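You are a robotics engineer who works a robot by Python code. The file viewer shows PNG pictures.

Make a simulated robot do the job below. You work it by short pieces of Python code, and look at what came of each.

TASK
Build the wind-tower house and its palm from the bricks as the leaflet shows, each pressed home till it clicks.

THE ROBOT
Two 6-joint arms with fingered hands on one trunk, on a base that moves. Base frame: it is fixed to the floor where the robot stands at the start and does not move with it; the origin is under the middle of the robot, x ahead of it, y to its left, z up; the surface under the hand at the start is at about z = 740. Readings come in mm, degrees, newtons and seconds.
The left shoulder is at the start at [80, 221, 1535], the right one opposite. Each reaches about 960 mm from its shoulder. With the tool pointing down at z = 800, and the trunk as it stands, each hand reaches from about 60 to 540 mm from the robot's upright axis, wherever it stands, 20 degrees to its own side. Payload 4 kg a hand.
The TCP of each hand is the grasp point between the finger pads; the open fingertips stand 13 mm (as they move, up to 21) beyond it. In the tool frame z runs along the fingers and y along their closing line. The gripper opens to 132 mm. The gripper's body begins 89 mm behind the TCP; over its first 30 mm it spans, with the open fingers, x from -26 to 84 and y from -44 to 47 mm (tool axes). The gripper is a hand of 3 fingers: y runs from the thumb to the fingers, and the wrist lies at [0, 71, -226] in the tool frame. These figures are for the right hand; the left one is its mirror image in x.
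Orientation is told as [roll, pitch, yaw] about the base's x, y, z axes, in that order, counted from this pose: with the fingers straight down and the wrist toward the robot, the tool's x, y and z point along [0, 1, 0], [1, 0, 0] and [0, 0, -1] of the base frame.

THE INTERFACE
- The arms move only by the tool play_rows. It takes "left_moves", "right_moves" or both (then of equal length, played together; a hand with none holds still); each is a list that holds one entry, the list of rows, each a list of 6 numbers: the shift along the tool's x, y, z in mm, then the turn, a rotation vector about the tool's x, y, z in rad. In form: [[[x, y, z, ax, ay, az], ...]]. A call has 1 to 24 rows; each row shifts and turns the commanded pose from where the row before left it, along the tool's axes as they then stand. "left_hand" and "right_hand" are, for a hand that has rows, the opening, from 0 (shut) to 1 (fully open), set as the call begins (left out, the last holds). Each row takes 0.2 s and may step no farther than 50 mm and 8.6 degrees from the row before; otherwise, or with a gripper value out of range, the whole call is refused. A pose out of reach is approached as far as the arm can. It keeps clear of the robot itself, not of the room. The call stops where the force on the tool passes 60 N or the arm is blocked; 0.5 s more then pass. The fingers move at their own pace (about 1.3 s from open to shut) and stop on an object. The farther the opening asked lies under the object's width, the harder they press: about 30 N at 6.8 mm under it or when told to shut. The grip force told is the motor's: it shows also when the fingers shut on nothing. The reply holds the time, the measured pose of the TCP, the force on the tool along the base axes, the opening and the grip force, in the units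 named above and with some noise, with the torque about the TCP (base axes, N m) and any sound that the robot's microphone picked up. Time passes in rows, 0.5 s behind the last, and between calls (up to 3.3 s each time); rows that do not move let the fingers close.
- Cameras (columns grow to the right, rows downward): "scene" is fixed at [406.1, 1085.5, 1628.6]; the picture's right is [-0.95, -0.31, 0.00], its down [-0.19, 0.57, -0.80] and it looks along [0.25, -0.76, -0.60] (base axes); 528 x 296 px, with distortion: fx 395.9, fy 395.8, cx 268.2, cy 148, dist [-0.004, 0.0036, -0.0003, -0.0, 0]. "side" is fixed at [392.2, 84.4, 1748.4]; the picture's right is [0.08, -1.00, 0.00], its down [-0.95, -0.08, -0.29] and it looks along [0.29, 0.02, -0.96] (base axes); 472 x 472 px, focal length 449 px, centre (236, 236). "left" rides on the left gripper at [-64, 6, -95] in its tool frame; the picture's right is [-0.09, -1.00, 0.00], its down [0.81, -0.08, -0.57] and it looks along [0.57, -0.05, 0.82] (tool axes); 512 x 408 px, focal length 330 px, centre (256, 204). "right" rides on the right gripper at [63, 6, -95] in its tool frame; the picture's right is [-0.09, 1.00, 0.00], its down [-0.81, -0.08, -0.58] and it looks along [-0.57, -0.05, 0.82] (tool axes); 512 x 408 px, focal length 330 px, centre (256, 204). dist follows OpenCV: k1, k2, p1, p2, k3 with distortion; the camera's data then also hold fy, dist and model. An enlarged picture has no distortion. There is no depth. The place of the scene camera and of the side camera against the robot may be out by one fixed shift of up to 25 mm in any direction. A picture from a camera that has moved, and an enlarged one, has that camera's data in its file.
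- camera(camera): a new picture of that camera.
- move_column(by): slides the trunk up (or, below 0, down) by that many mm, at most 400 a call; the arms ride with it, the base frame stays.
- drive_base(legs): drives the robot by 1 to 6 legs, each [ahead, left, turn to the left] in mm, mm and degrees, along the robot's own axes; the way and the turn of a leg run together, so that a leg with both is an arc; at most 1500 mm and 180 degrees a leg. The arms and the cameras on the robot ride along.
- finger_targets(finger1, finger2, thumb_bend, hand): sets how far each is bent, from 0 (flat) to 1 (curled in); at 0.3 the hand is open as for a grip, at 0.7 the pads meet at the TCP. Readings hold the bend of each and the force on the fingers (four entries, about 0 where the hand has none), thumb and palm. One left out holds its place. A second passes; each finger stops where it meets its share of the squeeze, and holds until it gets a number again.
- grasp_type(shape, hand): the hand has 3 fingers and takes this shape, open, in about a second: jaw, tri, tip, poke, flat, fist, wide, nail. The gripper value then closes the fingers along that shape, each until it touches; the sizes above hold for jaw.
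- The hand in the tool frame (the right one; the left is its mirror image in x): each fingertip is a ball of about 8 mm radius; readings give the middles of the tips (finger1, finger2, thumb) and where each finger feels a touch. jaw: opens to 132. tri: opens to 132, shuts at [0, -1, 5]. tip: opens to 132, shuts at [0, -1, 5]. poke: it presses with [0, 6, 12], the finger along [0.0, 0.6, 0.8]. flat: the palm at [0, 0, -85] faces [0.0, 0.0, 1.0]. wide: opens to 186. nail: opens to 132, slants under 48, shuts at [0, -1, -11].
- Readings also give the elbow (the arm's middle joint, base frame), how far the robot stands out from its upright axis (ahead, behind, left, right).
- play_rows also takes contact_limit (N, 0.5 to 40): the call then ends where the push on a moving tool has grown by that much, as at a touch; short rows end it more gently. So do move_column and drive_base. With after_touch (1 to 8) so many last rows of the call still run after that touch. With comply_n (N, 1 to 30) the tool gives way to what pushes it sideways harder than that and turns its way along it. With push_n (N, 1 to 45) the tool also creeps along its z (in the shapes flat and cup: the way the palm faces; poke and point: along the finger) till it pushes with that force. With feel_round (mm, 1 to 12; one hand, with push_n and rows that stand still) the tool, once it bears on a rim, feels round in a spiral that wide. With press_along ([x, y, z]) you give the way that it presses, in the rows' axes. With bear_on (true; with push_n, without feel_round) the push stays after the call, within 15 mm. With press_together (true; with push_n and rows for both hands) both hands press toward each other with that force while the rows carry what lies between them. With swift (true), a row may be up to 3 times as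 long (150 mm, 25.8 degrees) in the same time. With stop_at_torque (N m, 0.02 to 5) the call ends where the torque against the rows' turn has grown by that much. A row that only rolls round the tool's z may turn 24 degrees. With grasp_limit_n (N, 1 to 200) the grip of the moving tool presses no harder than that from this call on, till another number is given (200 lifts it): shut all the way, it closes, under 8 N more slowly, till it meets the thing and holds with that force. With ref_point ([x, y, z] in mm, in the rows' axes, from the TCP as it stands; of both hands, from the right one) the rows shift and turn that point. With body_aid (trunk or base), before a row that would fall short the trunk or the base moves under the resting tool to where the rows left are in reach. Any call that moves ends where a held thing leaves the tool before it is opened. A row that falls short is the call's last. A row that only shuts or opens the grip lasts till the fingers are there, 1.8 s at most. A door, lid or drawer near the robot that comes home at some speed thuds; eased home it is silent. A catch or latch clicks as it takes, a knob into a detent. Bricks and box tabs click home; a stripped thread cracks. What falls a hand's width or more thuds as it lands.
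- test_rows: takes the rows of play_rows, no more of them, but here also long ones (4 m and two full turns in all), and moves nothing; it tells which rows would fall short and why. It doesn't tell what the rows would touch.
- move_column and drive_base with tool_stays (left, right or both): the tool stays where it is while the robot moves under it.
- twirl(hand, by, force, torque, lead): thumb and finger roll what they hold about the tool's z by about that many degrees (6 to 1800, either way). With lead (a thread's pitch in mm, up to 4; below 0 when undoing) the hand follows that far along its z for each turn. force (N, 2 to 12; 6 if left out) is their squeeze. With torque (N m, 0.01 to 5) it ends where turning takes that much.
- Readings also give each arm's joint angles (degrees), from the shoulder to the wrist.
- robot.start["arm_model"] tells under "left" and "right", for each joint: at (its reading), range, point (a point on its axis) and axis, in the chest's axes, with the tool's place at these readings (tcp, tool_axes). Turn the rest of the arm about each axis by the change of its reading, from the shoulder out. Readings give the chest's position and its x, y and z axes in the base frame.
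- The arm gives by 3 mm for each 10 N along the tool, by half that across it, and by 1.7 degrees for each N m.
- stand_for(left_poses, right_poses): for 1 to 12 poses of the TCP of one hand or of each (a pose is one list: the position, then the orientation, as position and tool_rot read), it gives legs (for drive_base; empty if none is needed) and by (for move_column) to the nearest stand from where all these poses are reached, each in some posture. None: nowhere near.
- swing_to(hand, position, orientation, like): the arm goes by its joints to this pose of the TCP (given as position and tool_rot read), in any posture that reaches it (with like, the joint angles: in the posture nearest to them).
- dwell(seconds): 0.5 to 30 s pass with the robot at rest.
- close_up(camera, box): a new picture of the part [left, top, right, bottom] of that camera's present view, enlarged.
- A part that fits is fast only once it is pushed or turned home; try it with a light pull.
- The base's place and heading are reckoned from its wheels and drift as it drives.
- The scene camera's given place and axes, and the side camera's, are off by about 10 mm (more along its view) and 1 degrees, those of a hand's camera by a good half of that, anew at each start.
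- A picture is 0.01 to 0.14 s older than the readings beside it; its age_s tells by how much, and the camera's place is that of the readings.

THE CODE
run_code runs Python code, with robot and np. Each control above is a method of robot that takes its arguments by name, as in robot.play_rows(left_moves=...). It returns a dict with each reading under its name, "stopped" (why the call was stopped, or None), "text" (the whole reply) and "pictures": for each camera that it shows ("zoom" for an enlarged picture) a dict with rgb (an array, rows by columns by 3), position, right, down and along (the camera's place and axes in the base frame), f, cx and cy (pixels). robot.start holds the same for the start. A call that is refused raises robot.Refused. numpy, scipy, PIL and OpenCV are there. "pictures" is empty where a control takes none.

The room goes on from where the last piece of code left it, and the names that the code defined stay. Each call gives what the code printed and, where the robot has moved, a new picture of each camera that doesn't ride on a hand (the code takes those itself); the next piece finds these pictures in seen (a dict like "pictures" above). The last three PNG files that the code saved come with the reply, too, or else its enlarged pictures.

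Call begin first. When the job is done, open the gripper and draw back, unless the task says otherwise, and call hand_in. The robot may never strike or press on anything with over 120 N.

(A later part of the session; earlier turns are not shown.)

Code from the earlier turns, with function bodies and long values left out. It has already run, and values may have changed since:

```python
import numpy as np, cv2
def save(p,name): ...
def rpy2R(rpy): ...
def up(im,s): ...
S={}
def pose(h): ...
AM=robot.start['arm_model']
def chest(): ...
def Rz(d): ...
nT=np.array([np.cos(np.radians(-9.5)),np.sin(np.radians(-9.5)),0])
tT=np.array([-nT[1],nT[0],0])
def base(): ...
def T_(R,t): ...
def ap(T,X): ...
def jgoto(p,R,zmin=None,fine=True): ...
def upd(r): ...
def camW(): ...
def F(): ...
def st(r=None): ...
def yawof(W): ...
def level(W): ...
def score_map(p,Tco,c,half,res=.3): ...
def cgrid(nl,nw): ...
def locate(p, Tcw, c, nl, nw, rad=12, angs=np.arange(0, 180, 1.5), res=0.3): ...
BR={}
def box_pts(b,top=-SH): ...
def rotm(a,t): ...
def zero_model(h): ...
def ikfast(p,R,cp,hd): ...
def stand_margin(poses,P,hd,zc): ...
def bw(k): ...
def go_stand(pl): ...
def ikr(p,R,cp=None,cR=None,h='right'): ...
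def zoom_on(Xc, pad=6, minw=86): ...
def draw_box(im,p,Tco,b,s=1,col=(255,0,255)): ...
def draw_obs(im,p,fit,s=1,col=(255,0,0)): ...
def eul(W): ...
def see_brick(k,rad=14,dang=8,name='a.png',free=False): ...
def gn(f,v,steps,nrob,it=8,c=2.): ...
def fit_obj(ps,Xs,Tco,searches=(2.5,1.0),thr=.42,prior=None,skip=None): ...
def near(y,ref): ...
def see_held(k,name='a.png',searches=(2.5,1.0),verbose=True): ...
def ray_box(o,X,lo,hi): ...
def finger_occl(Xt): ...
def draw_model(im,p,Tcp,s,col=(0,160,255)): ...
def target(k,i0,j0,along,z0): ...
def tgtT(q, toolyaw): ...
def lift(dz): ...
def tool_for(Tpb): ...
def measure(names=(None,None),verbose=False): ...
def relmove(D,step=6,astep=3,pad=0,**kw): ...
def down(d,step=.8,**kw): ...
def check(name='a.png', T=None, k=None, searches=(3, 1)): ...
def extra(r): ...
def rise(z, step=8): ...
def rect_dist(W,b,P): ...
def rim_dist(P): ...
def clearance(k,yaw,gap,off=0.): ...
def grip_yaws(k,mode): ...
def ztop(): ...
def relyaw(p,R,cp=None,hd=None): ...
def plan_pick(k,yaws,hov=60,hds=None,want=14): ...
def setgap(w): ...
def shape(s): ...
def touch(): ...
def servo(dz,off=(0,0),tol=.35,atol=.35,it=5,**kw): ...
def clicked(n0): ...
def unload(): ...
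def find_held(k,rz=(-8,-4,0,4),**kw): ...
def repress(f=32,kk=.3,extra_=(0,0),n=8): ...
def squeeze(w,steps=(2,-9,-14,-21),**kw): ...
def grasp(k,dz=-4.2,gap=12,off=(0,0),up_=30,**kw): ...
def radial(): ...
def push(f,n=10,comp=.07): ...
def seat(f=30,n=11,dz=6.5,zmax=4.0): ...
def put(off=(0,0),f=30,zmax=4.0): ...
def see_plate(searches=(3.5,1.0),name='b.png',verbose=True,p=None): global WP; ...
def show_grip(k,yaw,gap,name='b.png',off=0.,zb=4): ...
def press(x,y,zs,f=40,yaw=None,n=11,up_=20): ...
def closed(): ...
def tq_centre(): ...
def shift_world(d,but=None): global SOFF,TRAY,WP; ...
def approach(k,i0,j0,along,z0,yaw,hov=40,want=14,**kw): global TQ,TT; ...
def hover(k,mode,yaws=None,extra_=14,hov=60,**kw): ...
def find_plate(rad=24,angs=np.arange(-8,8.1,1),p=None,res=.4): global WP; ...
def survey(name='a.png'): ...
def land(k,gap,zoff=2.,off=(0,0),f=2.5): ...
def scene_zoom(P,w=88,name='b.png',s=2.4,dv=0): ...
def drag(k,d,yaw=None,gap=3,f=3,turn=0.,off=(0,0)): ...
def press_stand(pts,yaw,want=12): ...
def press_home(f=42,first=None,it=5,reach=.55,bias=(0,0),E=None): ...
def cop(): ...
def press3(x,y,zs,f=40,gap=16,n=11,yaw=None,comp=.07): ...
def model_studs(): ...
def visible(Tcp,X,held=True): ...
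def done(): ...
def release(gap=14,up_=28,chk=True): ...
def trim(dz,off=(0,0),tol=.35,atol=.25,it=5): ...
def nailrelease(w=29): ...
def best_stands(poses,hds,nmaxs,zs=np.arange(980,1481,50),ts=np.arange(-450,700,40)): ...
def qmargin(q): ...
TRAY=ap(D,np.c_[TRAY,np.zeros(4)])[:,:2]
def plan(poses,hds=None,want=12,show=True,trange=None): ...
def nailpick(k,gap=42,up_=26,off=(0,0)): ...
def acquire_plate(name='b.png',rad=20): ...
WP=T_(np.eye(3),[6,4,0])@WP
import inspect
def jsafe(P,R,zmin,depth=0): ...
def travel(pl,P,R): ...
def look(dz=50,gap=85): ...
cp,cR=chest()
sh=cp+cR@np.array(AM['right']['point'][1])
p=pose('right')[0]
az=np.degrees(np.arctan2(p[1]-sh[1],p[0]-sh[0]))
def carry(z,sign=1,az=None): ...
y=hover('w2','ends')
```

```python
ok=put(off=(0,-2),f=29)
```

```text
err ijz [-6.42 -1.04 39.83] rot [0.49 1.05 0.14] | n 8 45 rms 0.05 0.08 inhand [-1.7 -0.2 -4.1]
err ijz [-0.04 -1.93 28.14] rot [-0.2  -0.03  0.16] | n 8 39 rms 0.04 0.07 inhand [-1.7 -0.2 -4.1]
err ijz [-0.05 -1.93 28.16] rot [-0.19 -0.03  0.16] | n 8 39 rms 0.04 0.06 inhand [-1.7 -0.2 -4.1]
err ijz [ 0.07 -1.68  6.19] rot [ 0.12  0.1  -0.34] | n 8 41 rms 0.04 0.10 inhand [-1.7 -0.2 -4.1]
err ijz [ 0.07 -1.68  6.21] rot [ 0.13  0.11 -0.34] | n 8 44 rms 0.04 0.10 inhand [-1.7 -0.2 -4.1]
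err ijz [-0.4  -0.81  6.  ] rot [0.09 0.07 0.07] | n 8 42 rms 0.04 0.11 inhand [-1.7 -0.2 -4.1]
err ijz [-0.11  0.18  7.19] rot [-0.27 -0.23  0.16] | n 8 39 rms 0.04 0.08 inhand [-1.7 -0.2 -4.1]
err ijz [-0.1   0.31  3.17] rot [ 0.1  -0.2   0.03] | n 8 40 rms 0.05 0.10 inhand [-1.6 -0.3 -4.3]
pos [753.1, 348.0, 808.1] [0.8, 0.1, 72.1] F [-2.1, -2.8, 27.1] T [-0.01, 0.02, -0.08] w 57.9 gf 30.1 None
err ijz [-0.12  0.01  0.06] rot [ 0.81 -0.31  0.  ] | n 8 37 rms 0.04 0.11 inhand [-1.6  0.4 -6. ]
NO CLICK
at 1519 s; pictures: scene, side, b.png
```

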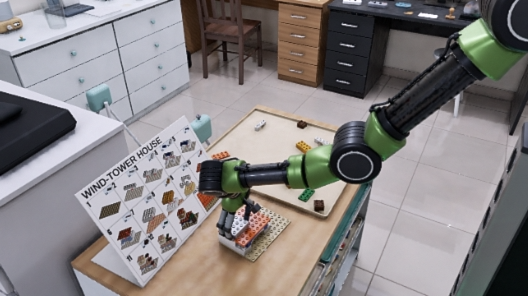

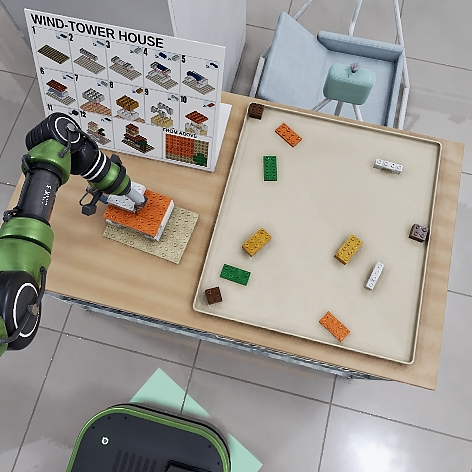

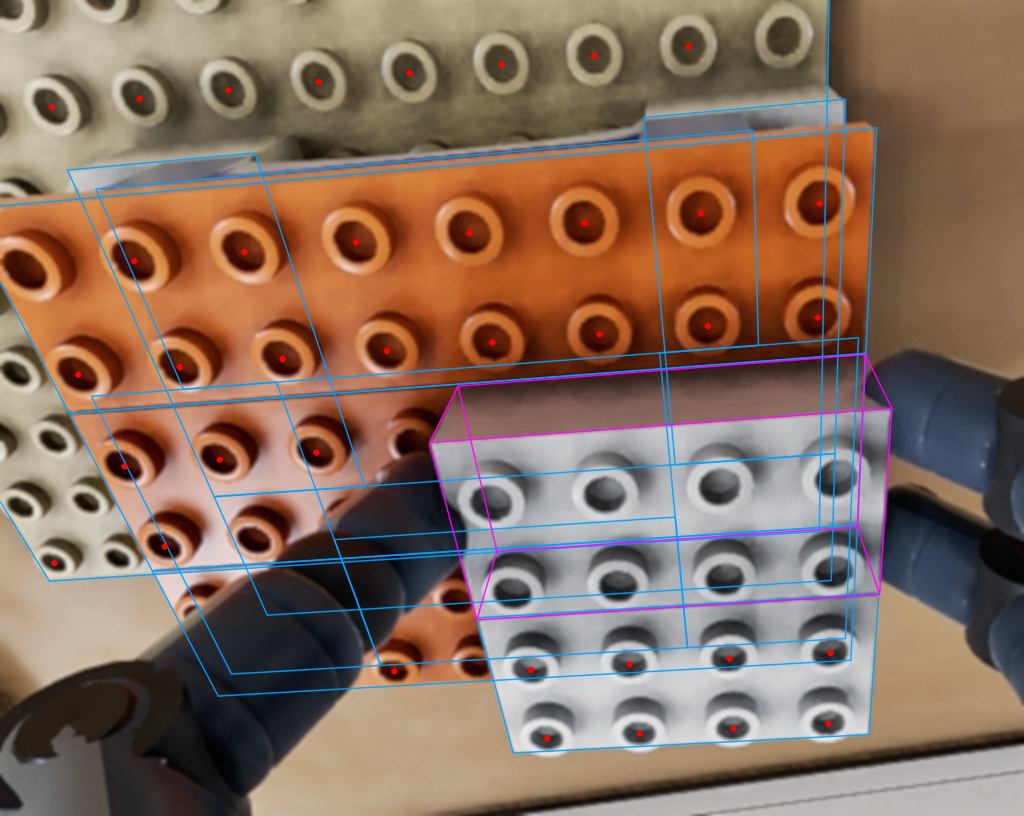

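```python
release(gap=14)
x,y,z=tq_centre()
h=press3(x+2,y+1.5,z,34,gap=16); print(h); look()
```

```text
CHECK w2 ijz [-0.13 -0.02  0.09] rot [ 0.78 -0.38 -0.01] | n 8 46 rms 0.04 0.09 plate [685.6 401.5 750.2] -107.98
  >> heard: click
press 34 81.5 z 829.0 -> 824.8 F [-1.8, -1.3, 35.0] CoP ij [-3.8 -2. ] [[12.1, 7.8, 2.6], [-12.7, 6.3, 2.1], [0.5, -11.9, 2.0]] None
['heard: click']
find_plate 0.6270582 (np.float64(4.0), np.float64(-5.2), np.float64(4.4))
CHECK w2 ijz [-0.07  0.04  0.02] rot [ 0.19 -0.06 -0.02] | n 8 58 rms 0.02 0.10 plate [684.3 403.  750.8] -103.77
at 1537 s; pictures: scene, side, a.png
```

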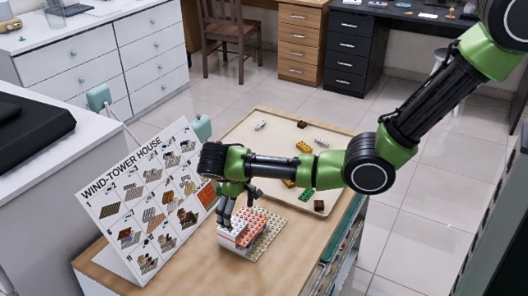

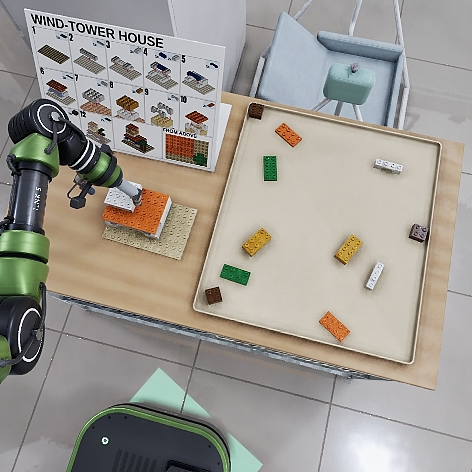

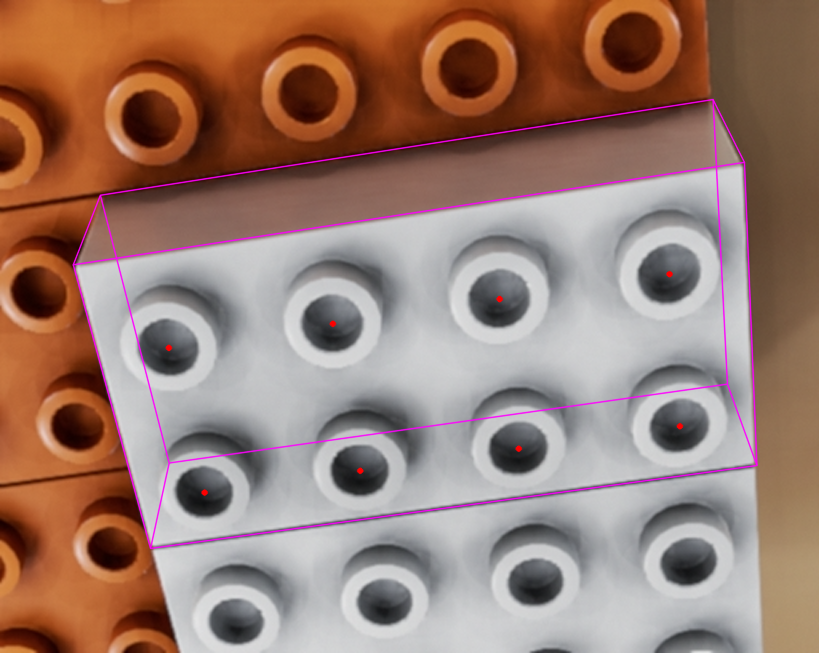

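```python
done()
y=hover('yelA','ends'); print(y,clearance('yelA',y,76))
p=robot.close_up(camera='side',box=[40,85,130,160])['pictures']['zoom']; p2=robot.close_up(camera='side',box=[128,85,218,160])['pictures']['zoom']
save(up(p['rgb'],2),'b.png'); save(up(p2['rgb'],2),'c.png')
```

```text
placed ['w8', 'w4', 'w6', 'w5', 'blue', 'w3', 'barch', 'or8C', 'or8B', 'or8A', 'w1', 'w2']
 yaw -44 margin 16.4 n 122 t -250 hd 78.1 zc 1478
 yaw 136 margin 18.9 n -37 t 150 hd 78.1 zc 1478
pos [680.9, 33.6, 828.8] [-0.1, -0.2, 136.0] F [-0.4, 1.0, -0.2] T [-0.01, 0.01, 0.02] w 84.9 gf 0.0 
yelA seen [683.5  41.  768.9] [ -0.04  -0.02 135.3 ] n 8 rms 0.035 score 0.71
drift [2.  8.6 0.6] SOFF [ -4.2 -32.3   0. ]
135.71369313505932 (12.950333981079893, 'grB')
at 1548 s; pictures: scene, side, a.png, b.png, c.png
```

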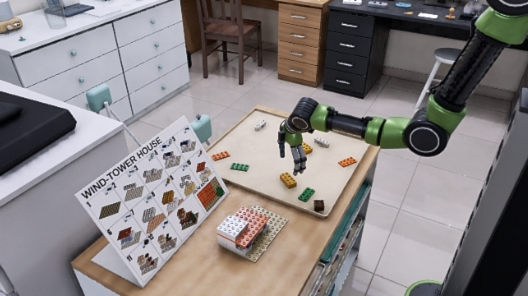

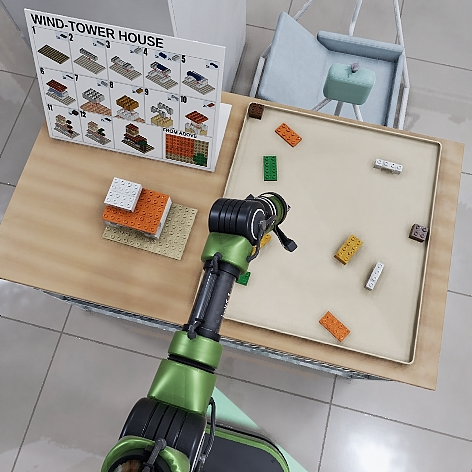

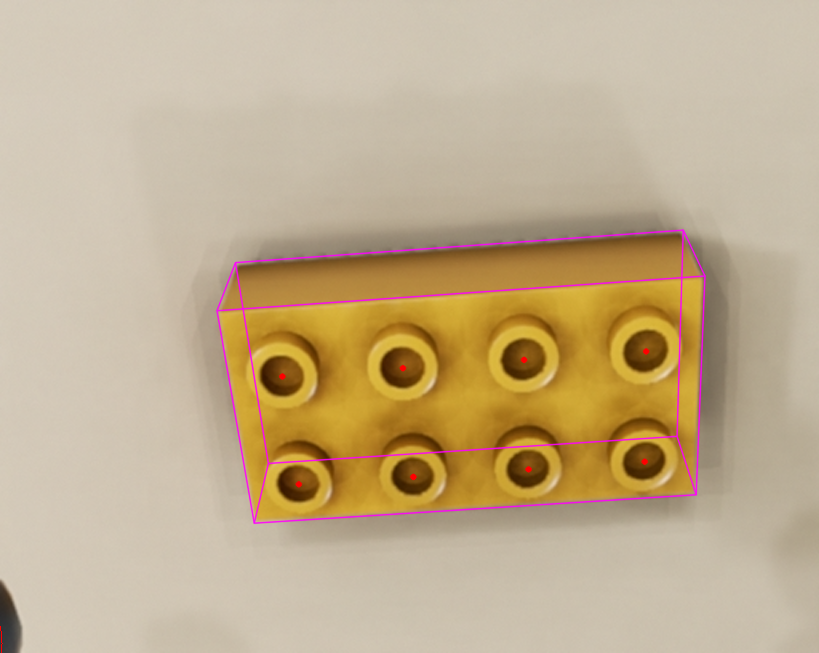

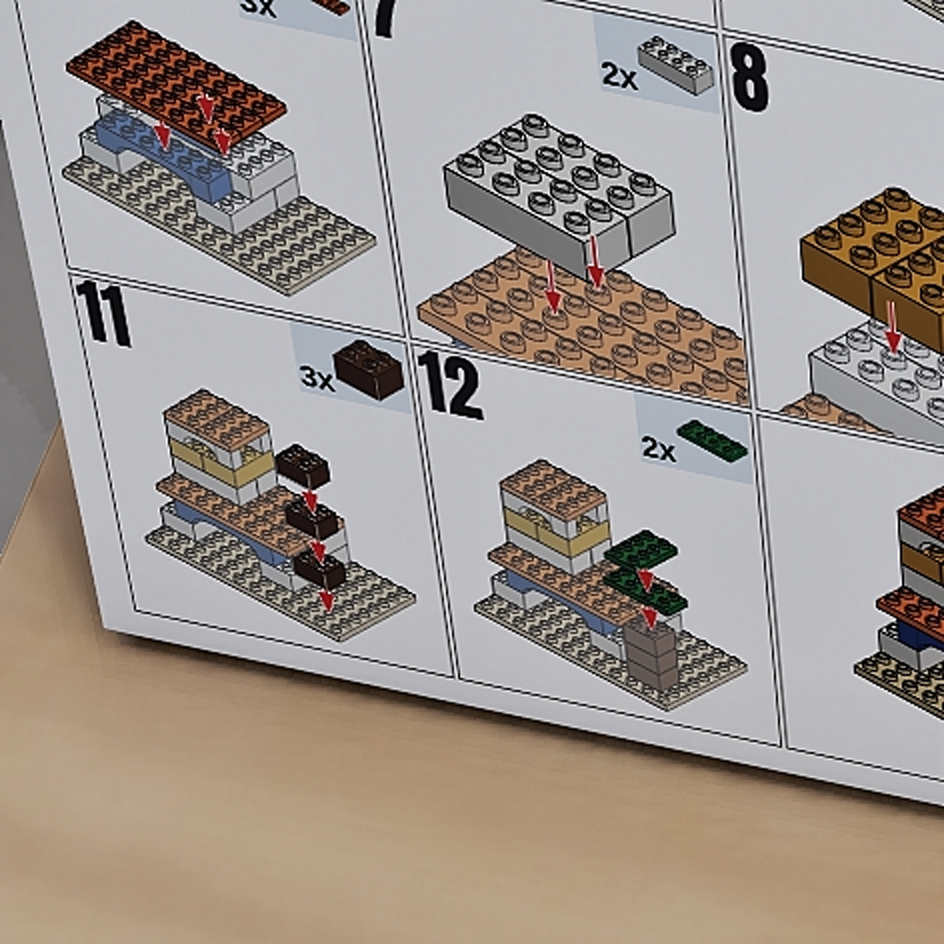

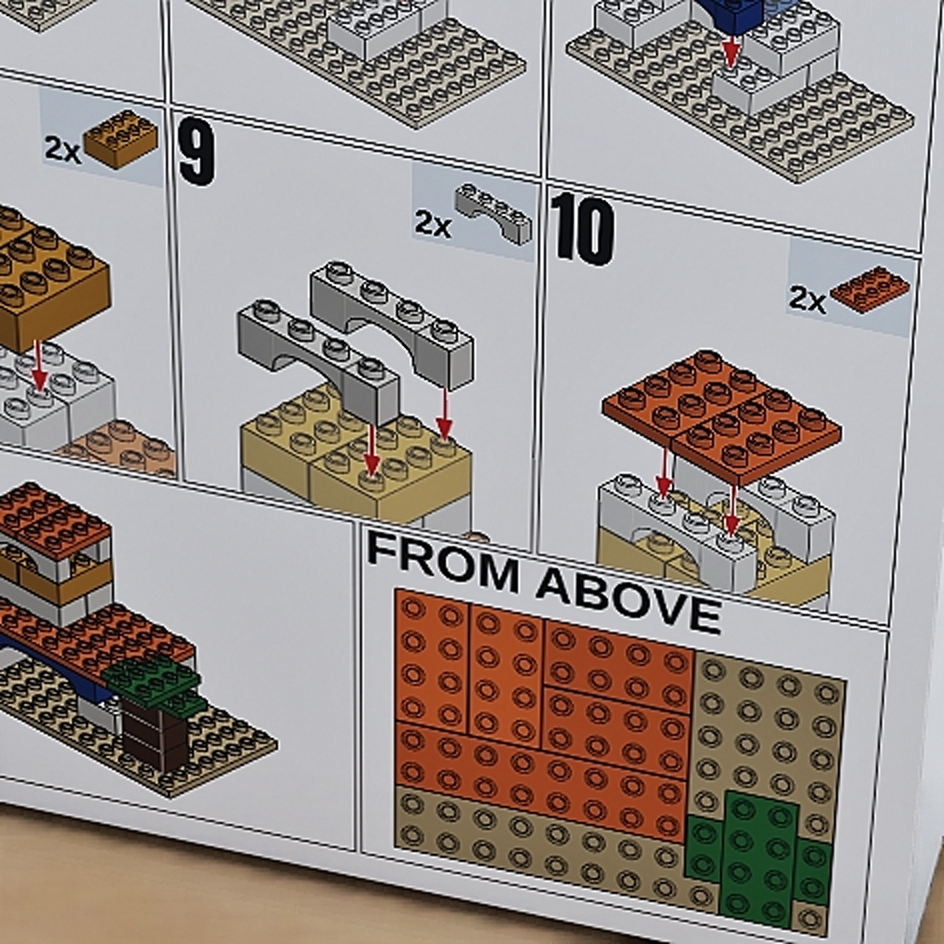

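```python
grasp('yelA',dz=-4.5,gap=12,off=(0,0),steps=(2,-9,-14,-21))
approach('yelA',0,4,'j',64.0,yawof(WP)+270)
measure()
```

```text
yelA seen [685.2  41.3 768.4] [ -0.19  -0.02 135.44] n 8 rms 0.045 score 0.73
yelA seen [685.5  40.9 766.9] [ -0.09  -0.05 135.44] n 8 rms 0.038 score 0.69
yelA seen [685.2  40.3 767.6] [ -0.12  -0.03 135.37] n 8 rms 0.035 score 0.73
before closing [ 1.   0.2 -3.6]
  ask 66 w 65.2 gf 0.1 Fz 0.4 [[13.3, 39.8, 5.2], [-12.9, 40.9, 5.9], [0.2, -41.9, 4.1]]
  ask 55 w 58.6 gf 14.7 Fz 0.4 [[11.4, 38.3, 5.5], [-11.5, 38.0, 4.9], [0.4, -36.9, 2.5]]
  ask 50 w 57.2 gf 29.3 Fz -0.6 [[12.7, 36.7, 5.1], [-12.2, 37.2, 4.9], [0.4, -36.9, 2.5]]
  ask 43 w 57.2 gf 30.1 Fz 0.6 [[12.7, 36.7, 5.1], [-12.2, 37.2, 4.9], [0.4, -36.9, 2.5]]
yelA held: in tool [ 0.9   1.   -4.54] world [684.6  40.8 768.3] [ -0.82   0.62 135.67] n 8 rms 0.033 sd [0.01 0.03 0.04 0.09 0.07 0.04]
pos [686.2, 40.7, 794.2] [-0.1, 0.0, 135.5] F [-0.1, 0.0, 0.3] T [-0.02, -0.04, -0.01] w 57.2 gf 30.1 None
yelA held: in tool [ 0.93  1.   -4.57] world [684.8  40.7 798.8] [ -0.84   0.63 135.68] n 8 rms 0.033 sd [0.01 0.03 0.04 0.09 0.07 0.04]
plan margin 18.4 n -37 t 150 hd 77.9 zc 1477 | now n -37 t 150 zc 1477
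pos [778.3, 373.1, 870.7] [0.6, -0.6, 166.1] F [-0.5, -0.1, -0.5] T [-0.01, -0.02, 0.0] w 57.2 gf 30.1 None
yelA held: in tool [ 0.97  0.93 -4.59] world [777.2 372.4 875.3] [ -0.07   0.12 166.27] n 8 rms 0.026 sd [0.01 0.02 0.04 0.08 0.07 0.04]
find_plate 0.55460566 (np.float64(0.0), np.float64(-2.4000000000000004), np.float64(1.2000000000000002))
plate [688.1 413.6 749.8] [  -0.08   -0.11 -103.73] n 21 / 26 rms 0.100 sd [0.02 0.02 0.04 0.02 0.03 0.02]
plate shift [ 1.9  2.  -1. ]
err ijz [ 3.05  0.18 42.4 ] rot [0.17 0.15 0.01] | n 8 21 rms 0.03 0.09 inhand [ 1.   0.9 -4.6]
at 1563 s; pictures: scene, side, a.png, b.png
```

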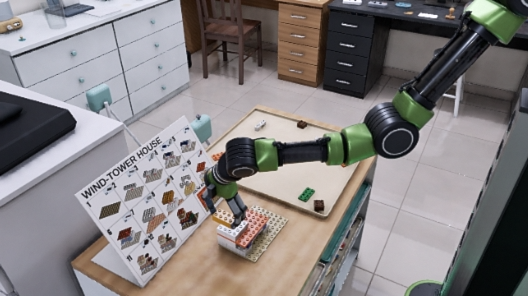

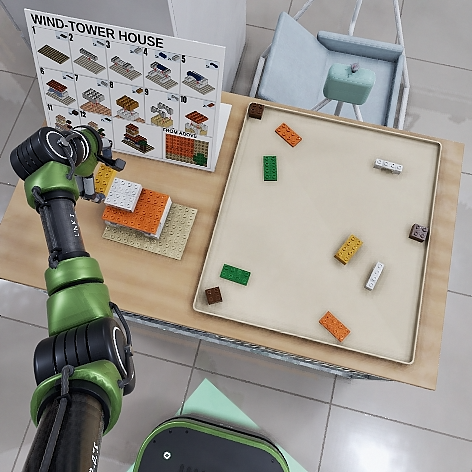

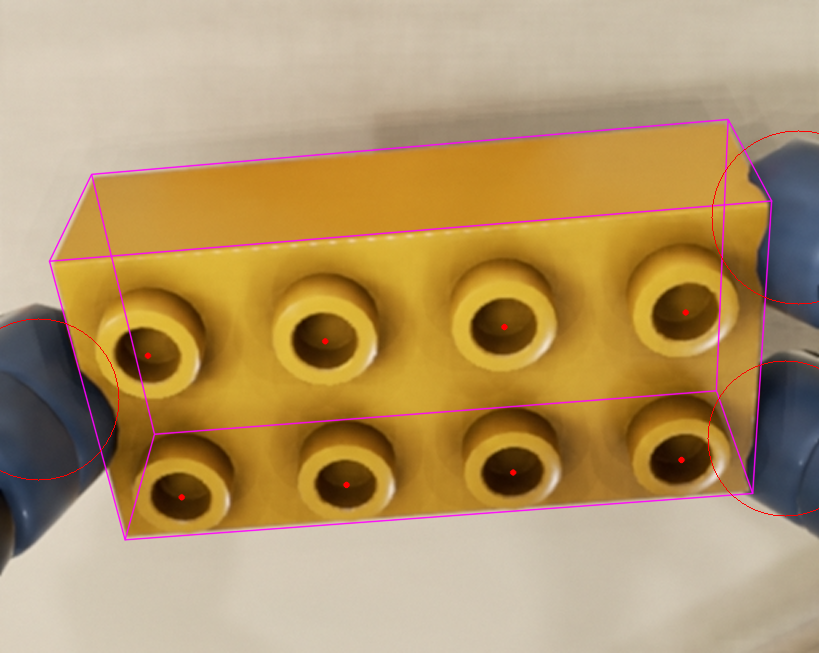

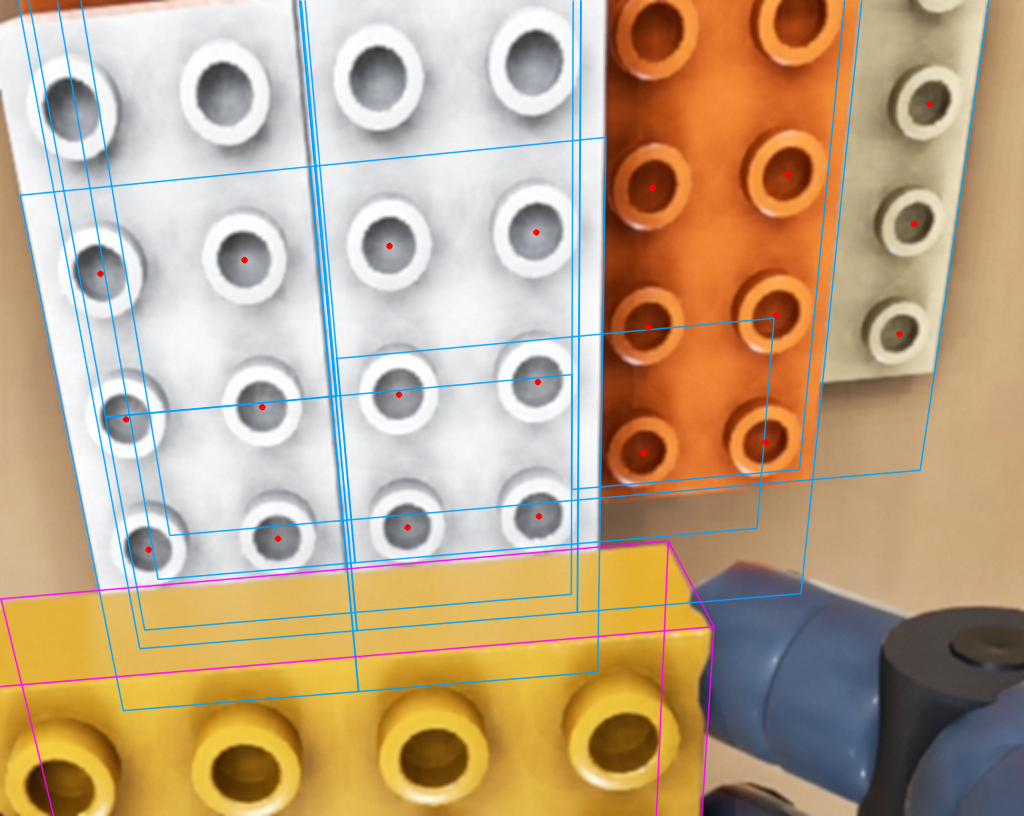

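```python
def bump(di,dj,name='b.png'):
    global WP
    W0=WP.copy(); WP=WP@T_(np.eye(3),[16*di,16*dj,0]); shift_world(WP[:3,3]-W0[:3,3],'plate'); see_plate(name=name)
bump(1,0); measure()
```

```text
plate [684.3 398.  749.8] [  -0.08   -0.12 -103.74] n 24 / 25 rms 0.109 sd [0.02 0.02 0.03 0.02 0.02 0.01]
err ijz [-12.96   0.19  42.41] rot [0.16 0.16 0.03] | n 8 24 rms 0.03 0.11 inhand [ 1.   0.9 -4.6]
at 1563 s; pictures: b.png
```

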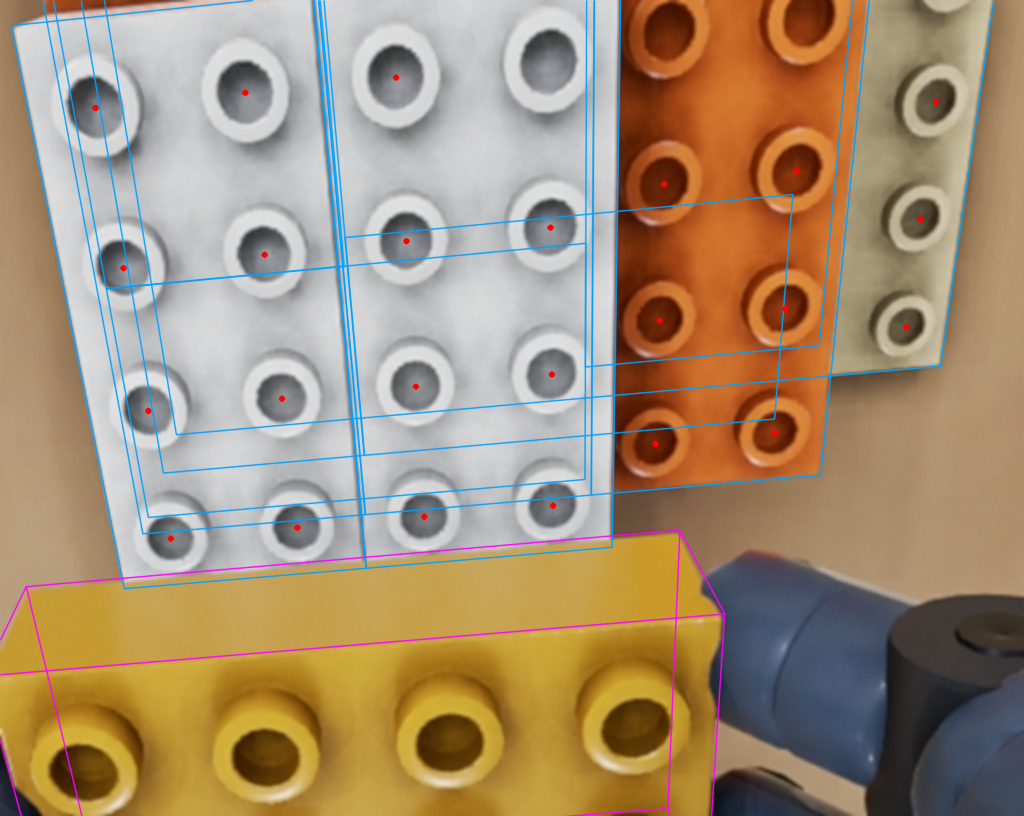

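```python
servo(30,tol=1.5,it=2)
ok=put(f=30)
```

```text
err ijz [-12.96   0.19  42.41] rot [0.16 0.15 0.03] | n 8 24 rms 0.03 0.11 inhand [ 1.   0.9 -4.6]
err ijz [-0.65 -1.26 30.44] rot [-0.22 -0.06  0.05] | n 8 21 rms 0.03 0.09 inhand [ 1.   0.9 -4.6]
err ijz [-0.67 -1.21 30.39] rot [-0.24 -0.08  0.04] | n 8 19 rms 0.03 0.08 inhand [ 1.   0.9 -4.6]
err ijz [-0.44  0.41 13.85] rot [-0.02 -0.01  0.02] | n 8 19 rms 0.03 0.08 inhand [ 0.9  0.9 -4.6]
err ijz [-0.44  0.4  13.82] rot [-0.03 -0.02  0.02] | n 8 19 rms 0.03 0.11 inhand [ 0.9  0.9 -4.6]
err ijz [0.57 0.   6.91] rot [ 0.03 -0.01  0.06] | n 8 19 rms 0.03 0.09 inhand [ 0.9  0.9 -4.5]
err ijz [ 0.27 -0.15  6.24] rot [-0.   -0.04  0.03] | n 8 19 rms 0.03 0.10 inhand [ 0.9  0.9 -4.5]
err ijz [-0.19  0.03  3.41] rot [0.02 0.01 0.01] | n 8 19 rms 0.03 0.09 inhand [ 1.   0.9 -4.6]
  >> heard: click
pos [775.6, 361.7, 825.8] [0.5, -0.4, 165.9] F [-0.7, -2.8, 30.6] T [0.03, 0.27, -0.01] w 57.6 gf 29.9 None
err ijz [-0.11 -0.01  0.03] rot [0.17 0.2  0.04] | n 8 17 rms 0.03 0.12 inhand [ 1.1  1.2 -6.6]
click
at 1572 s; pictures: scene, side, b.png
```

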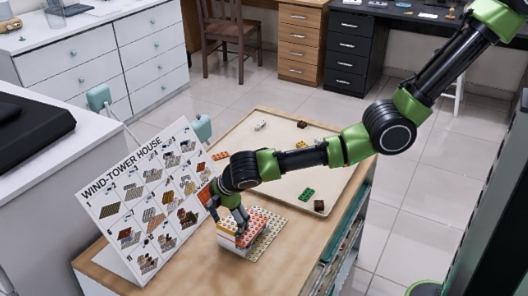

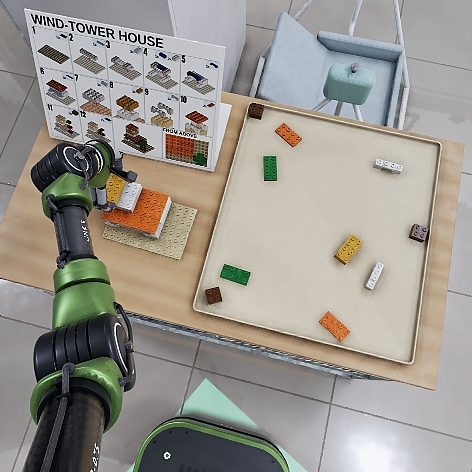

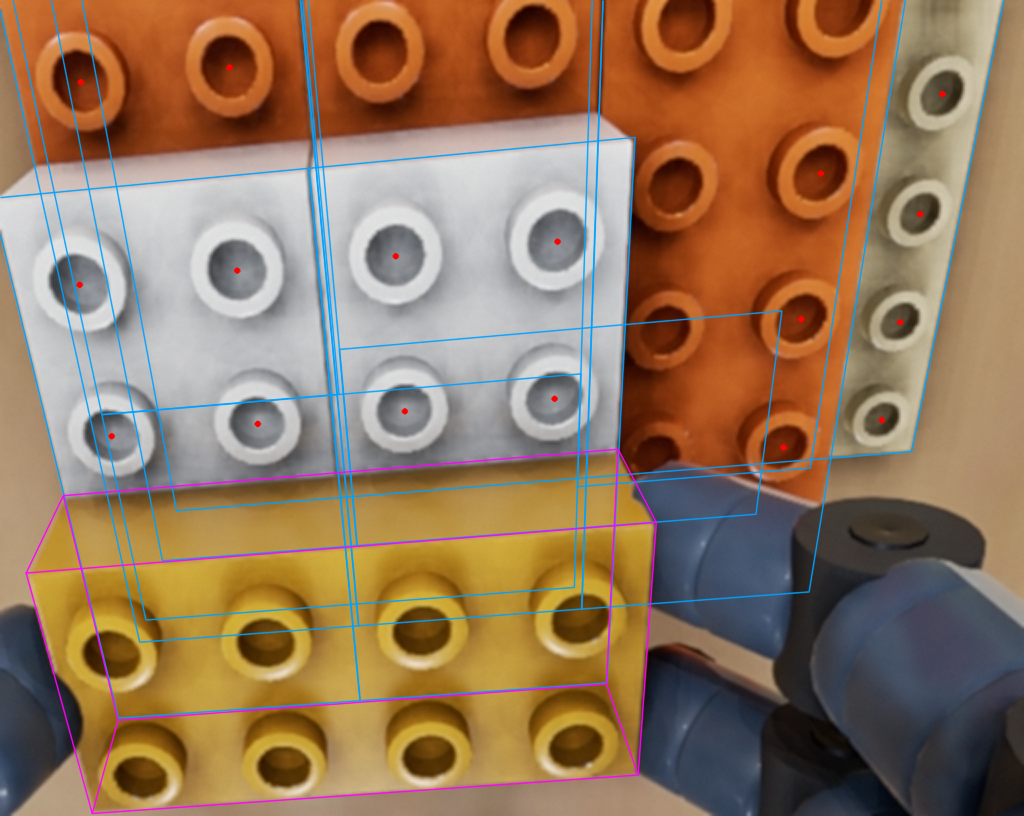

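```python
release(gap=14); done()
y=hover('yelB','ends'); print(y,clearance('yelB',y,76))
```

```text
CHECK yelA ijz [-0.06 -0.01  0.05] rot [0.13 0.18 0.02] | n 8 20 rms 0.02 0.09 plate [682.1 398.2 749.9] -103.92
placed ['w8', 'w4', 'w6', 'w5', 'blue', 'w3', 'barch', 'or8C', 'or8B', 'or8A', 'w1', 'w2', 'yelA']
 yaw -35 margin 8.3 n 122 t -410 hd 77.9 zc 1480
 yaw 145 margin 13.9 n -38 t -90 hd 77.9 zc 1477
pos [690.7, -183.3, 826.4] [0.2, 0.0, 145.4] F [0.4, 0.1, 0.0] T [-0.04, -0.02, 0.01] w 84.4 gf 0.1 
yelB seen [ 678.3 -171.8  767.8] [  0.01  -0.05 142.22] n 8 rms 0.016 score 0.73
drift [-11.5  11.7   0.1] SOFF [-17.6 -34.2   0. ]
145.4241168572223 (57.5245935062848, 'archB')
at 1590 s; pictures: scene, side, a.png
```

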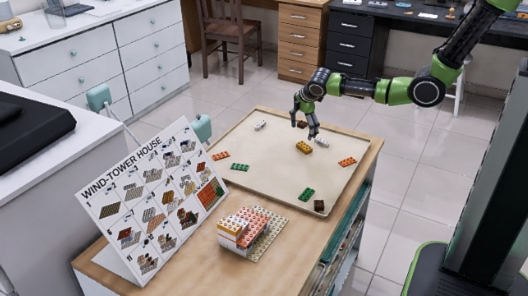

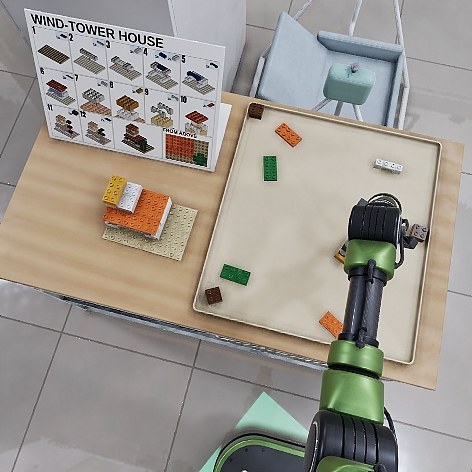

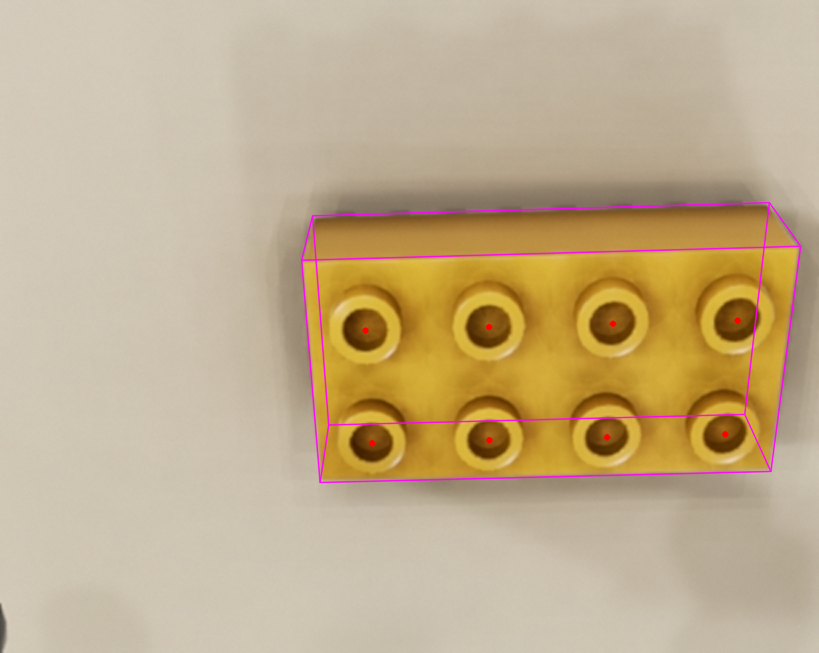

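```python
def rotate_map(a,k):
    global nT,tT,TRAY
    c=bw(k)[:3,3].copy(); M=T_(np.eye(3),c)@T_(Rz(a),[0,0,0])@T_(np.eye(3),-c)
    for kk,b in BR.items():
        if kk!=k and not b.get('done'): b['W']=M@bw(kk)
    TRAY=np.array([ap(M,[x,y,0])[:2] for x,y in TRAY]); nT=Rz(a)@nT; tT=Rz(a)@tT
rotate_map(-3,'yelB'); WP=T_(np.eye(3),[11.5,-11.7,0])@WP
print(nT,base(),(TRAY[2:]@nT[:2]),base()[:2]@nT[:2])
grasp('yelB',dz=-4.5,gap=12,off=(1.5,0),steps=(2,-9,-14,-21))
approach('yelB',2,4,'j',64.0,yawof(WP)+270)
measure()
```

```text
[ 0.97629601 -0.21643961  0.        ] [-55.1 -84.4  77.7] [492.66744833 476.19995238] -35.52640657593245
yelB seen [ 678.3 -170.8  768.8] [ -0.14   0.06 142.27] n 8 rms 0.041 score 0.71
yelB seen [ 678.4 -171.   767.4] [ -0.21  -0.04 142.27] n 8 rms 0.064 score 0.68
yelB seen [ 677.8 -171.4  768. ] [ -0.22   0.02 142.4 ] n 8 rms 0.051 score 0.71
before closing [-0.9  0.9 -3.5]
  ask 66 w 67.6 gf 0.0 Fz 0.3 [[12.3, 42.4, 4.9], [-11.8, 41.7, 4.6], [-0.4, -43.4, 4.0]]
  ask 55 w 58.4 gf 14.5 Fz -0.2 [[11.9, 38.0, 5.6], [-12.4, 37.9, 4.8], [-0.1, -36.6, 2.5]]
  ask 50 w 57.2 gf 30.4 Fz -0.3 [[12.5, 36.8, 4.8], [-11.7, 36.0, 6.2], [-0.1, -36.6, 2.5]]
  ask 43 w 57.2 gf 29.6 Fz -0.1 [[12.5, 36.8, 4.8], [-11.7, 36.0, 6.2], [-0.1, -36.6, 2.5]]
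yelB held: in tool [-0.98  0.99 -4.38] world [ 677.8 -171.3  768.6] [ -0.37   0.7  142.57] n 8 rms 0.034 sd [0.01 0.03 0.04 0.09 0.07 0.04]
pos [678.3, -171.1, 793.7] [0.0, -0.2, 142.2] F [-0.1, 0.7, -0.2] T [-0.02, -0.01, -0.02] w 57.2 gf 30.2 None
yelB held: in tool [-0.98  0.99 -4.37] world [ 678.1 -169.7  798.1] [ -0.38   0.75 142.55] n 8 rms 0.026 sd [0.01 0.03 0.04 0.09 0.07 0.04]
plan margin 17.7 n -36 t -94 hd 77.7 zc 1230 | now n -36 t -94 zc 1476
pos [764.8, 328.4, 868.4] [0.5, -0.9, 165.8] F [-0.1, 0.7, 0.0] T [-0.03, 0.02, -0.01] w 57.1 gf 29.4 None
yelB held: in tool [-0.97  0.86 -4.41] world [764.3 329.6 872.8] [  0.23   0.08 166.15] n 8 rms 0.032 sd [0.01 0.03 0.04 0.08 0.07 0.04]
find_plate 0.6724815 (np.float64(0.0), np.float64(1.6), np.float64(1.6))
plate [683.1 396.  750. ] [  -0.03   -0.25 -103.85] n 23 / 25 rms 0.070 sd [0.01 0.02 0.04 0.02 0.02 0.01]
plate shift [ 1.2 -2.1  0.1]
err ijz [-2.43 -1.31 39.41] rot [ 0.16  0.05 -0.03] | n 8 23 rms 0.04 0.07 inhand [-1.   0.9 -4.4]
at 1616 s; pictures: scene, side, a.png, b.png
```

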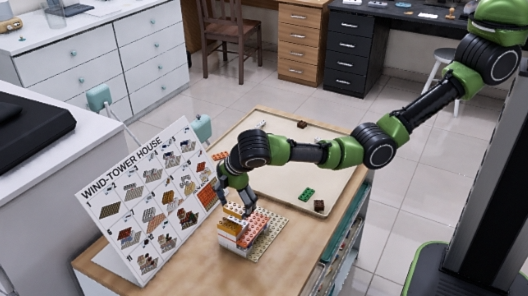

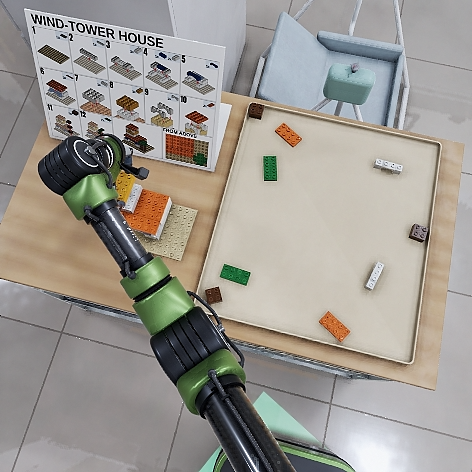

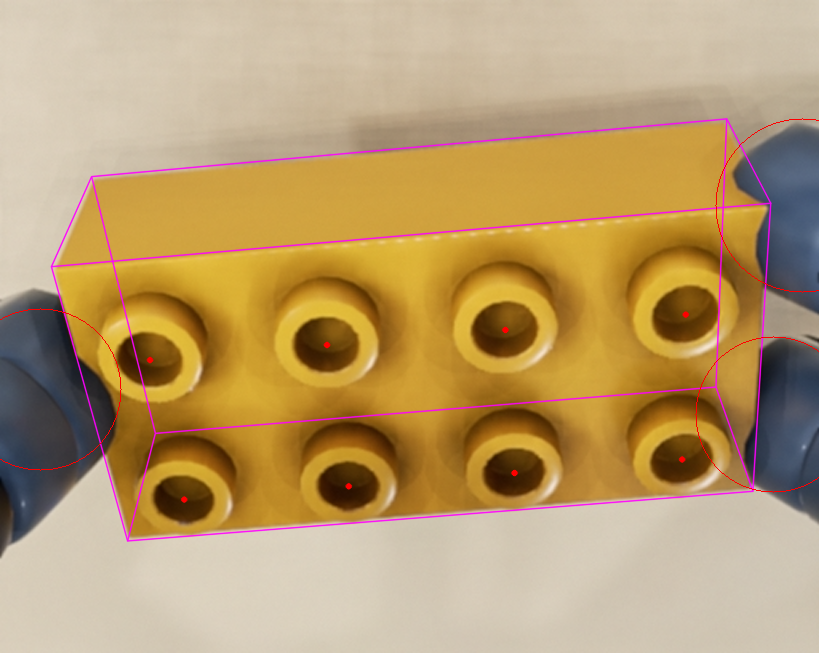

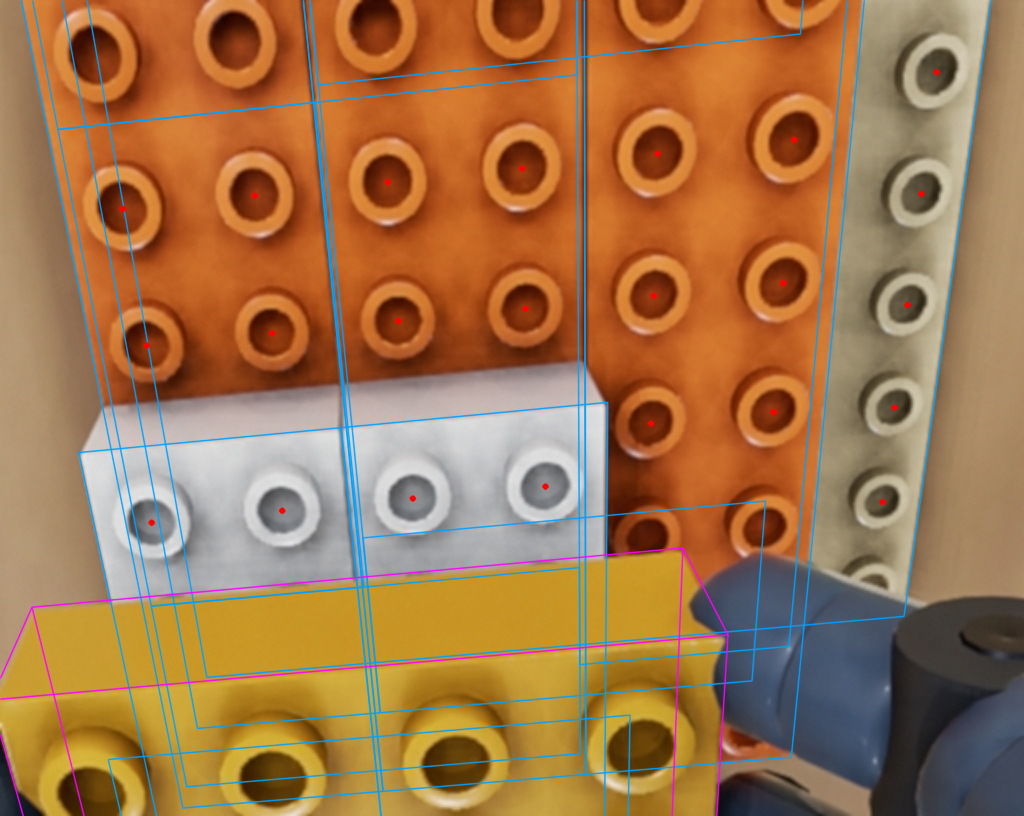

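```python
ok=put(off=(2,0),f=30)
```

```text
err ijz [-2.43 -1.31 39.41] rot [ 0.15  0.03 -0.03] | n 8 23 rms 0.04 0.07 inhand [-1.   0.9 -4.4]
err ijz [ 2.14 -0.21 27.42] rot [-0.42 -0.25 -0.  ] | n 8 26 rms 0.04 0.08 inhand [-1.   0.9 -4.4]
err ijz [ 2.16 -0.25 27.62] rot [-0.38 -0.32  0.02] | n 8 23 rms 0.04 0.05 inhand [-1.   0.9 -4.4]
err ijz [2.47 1.04 7.42] rot [-0.07 -0.13 -0.03] | n 8 25 rms 0.04 0.10 inhand [-1.   0.9 -4.4]
err ijz [2.5  1.03 7.36] rot [-0.1  -0.11  0.  ] | n 8 29 rms 0.03 0.12 inhand [-1.   0.9 -4.4]
err ijz [-0.66 -0.19  6.61] rot [ 0.26  0.06 -0.09] | n 8 24 rms 0.05 0.13 inhand [-1.   0.9 -4.4]
err ijz [-0.24 -0.61  6.24] rot [ 0.09  0.41 -0.02] | n 8 28 rms 0.03 0.12 inhand [-1.   0.9 -4.4]
err ijz [1.05 0.06 6.25] rot [-0.25 -0.28  0.01] | n 8 29 rms 0.04 0.09 inhand [-1.   0.9 -4.4]
err ijz [0.29 1.35 6.96] rot [ 0.11 -0.12 -0.04] | n 8 24 rms 0.04 0.12 inhand [-1.   0.9 -4.4]
err ijz [-0.04 -0.05  6.02] rot [-0.11  0.19 -0.01] | n 8 25 rms 0.04 0.11 inhand [-1.   0.9 -4.4]
err ijz [-0.34  0.36  3.17] rot [-0.77 -0.03 -0.  ] | n 8 28 rms 0.05 0.14 inhand [-1.  -0.3 -4.6]
  >> heard: click
pos [764.1, 327.0, 826.9] [-0.5, -0.3, 165.8] F [2.8, -0.9, 28.6] T [0.01, 0.14, -0.03] w 57.1 gf 30.2 None
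err ijz [-0.16  0.04 -0.28] rot [-0.01  0.28 -0.  ] | n 8 28 rms 0.03 0.13 inhand [-1.1  0.2 -6.6]
click
at 1626 s; pictures: scene, side, b.png
```

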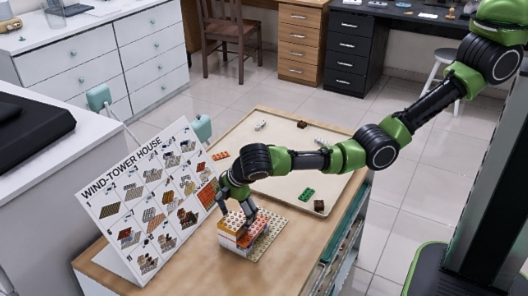

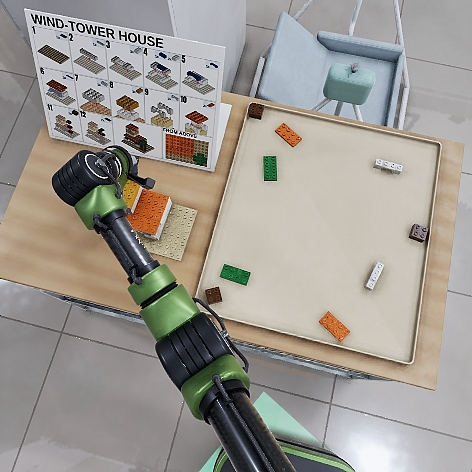

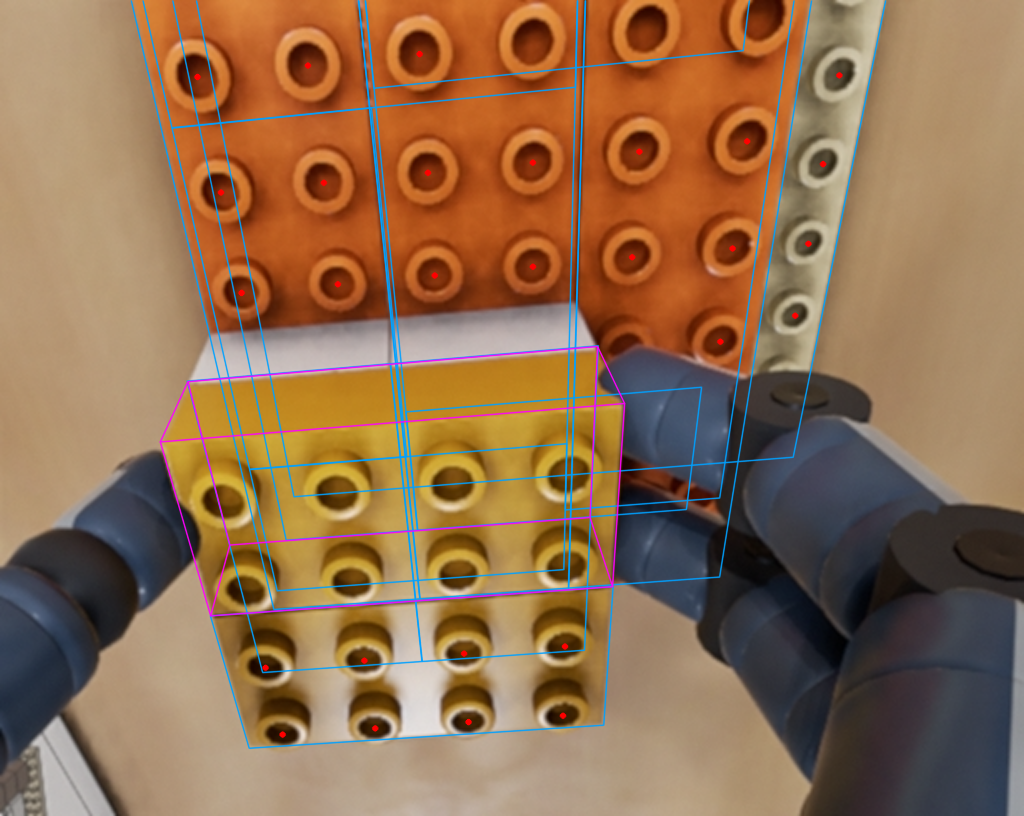

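```python
release(gap=14); done()
y=hover('archA','across'); print(y,clearance('archA',y,30)); print(BR['archA'])
```

```text
CHECK yelB ijz [-0.07  0.04 -0.19] rot [-0.07  0.42  0.03] | n 8 30 rms 0.03 0.09 plate [680.9 396.2 750.8] -103.9
placed ['w8', 'w4', 'w6', 'w5', 'blue', 'w3', 'barch', 'or8C', 'or8B', 'or8A', 'w1', 'w2', 'yelA', 'yelB']
 yaw -14 margin -21.9 n 113 t -250 hd 77.7 zc 1233
 yaw 166 margin 15.5 n 113 t -490 hd 77.7 zc 1233
pos [895.4, -274.6, 827.0] [0.3, 0.3, 166.5] F [-0.4, 0.3, 0.3] T [-0.02, 0.04, 0.0] w 83.5 gf 0.1 
archA seen [ 890.5 -279.2  767.4] [-0.    0.01 74.85] n 4 rms 0.024 score 0.63
drift [-3.8 -5.3 -0.3] SOFF [-20.3 -41.6   0. ]
166.42411685722232 (58.246130845508006, 'rim')
{'nl': 4, 'nw': 1, 'h': 19.2, 'Ws': array([[   0.20791169,   -0.9781476 ,    0.        ,  901.7313772 ],
       [   0.9781476 ,    0.20791169,    0.        , -244.14769714],
       [   0.        ,    0.        ,    1.        ,  767.7       ],
       [   0.        ,    0.        ,    0.        ,    1.        ]]), 'W': array([[   0.26135847,   -0.96524181,    0.        ,  890.46834074],
       [   0.96524181,    0.26135847,    0.        , -279.19511375],
       [   0.        ,    0.        ,    1.        ,  767.42686672],
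       [   0.        ,    0.        ,    0.        ,    1.        ]])}
at 1648 s; pictures: scene, side, a.png
```

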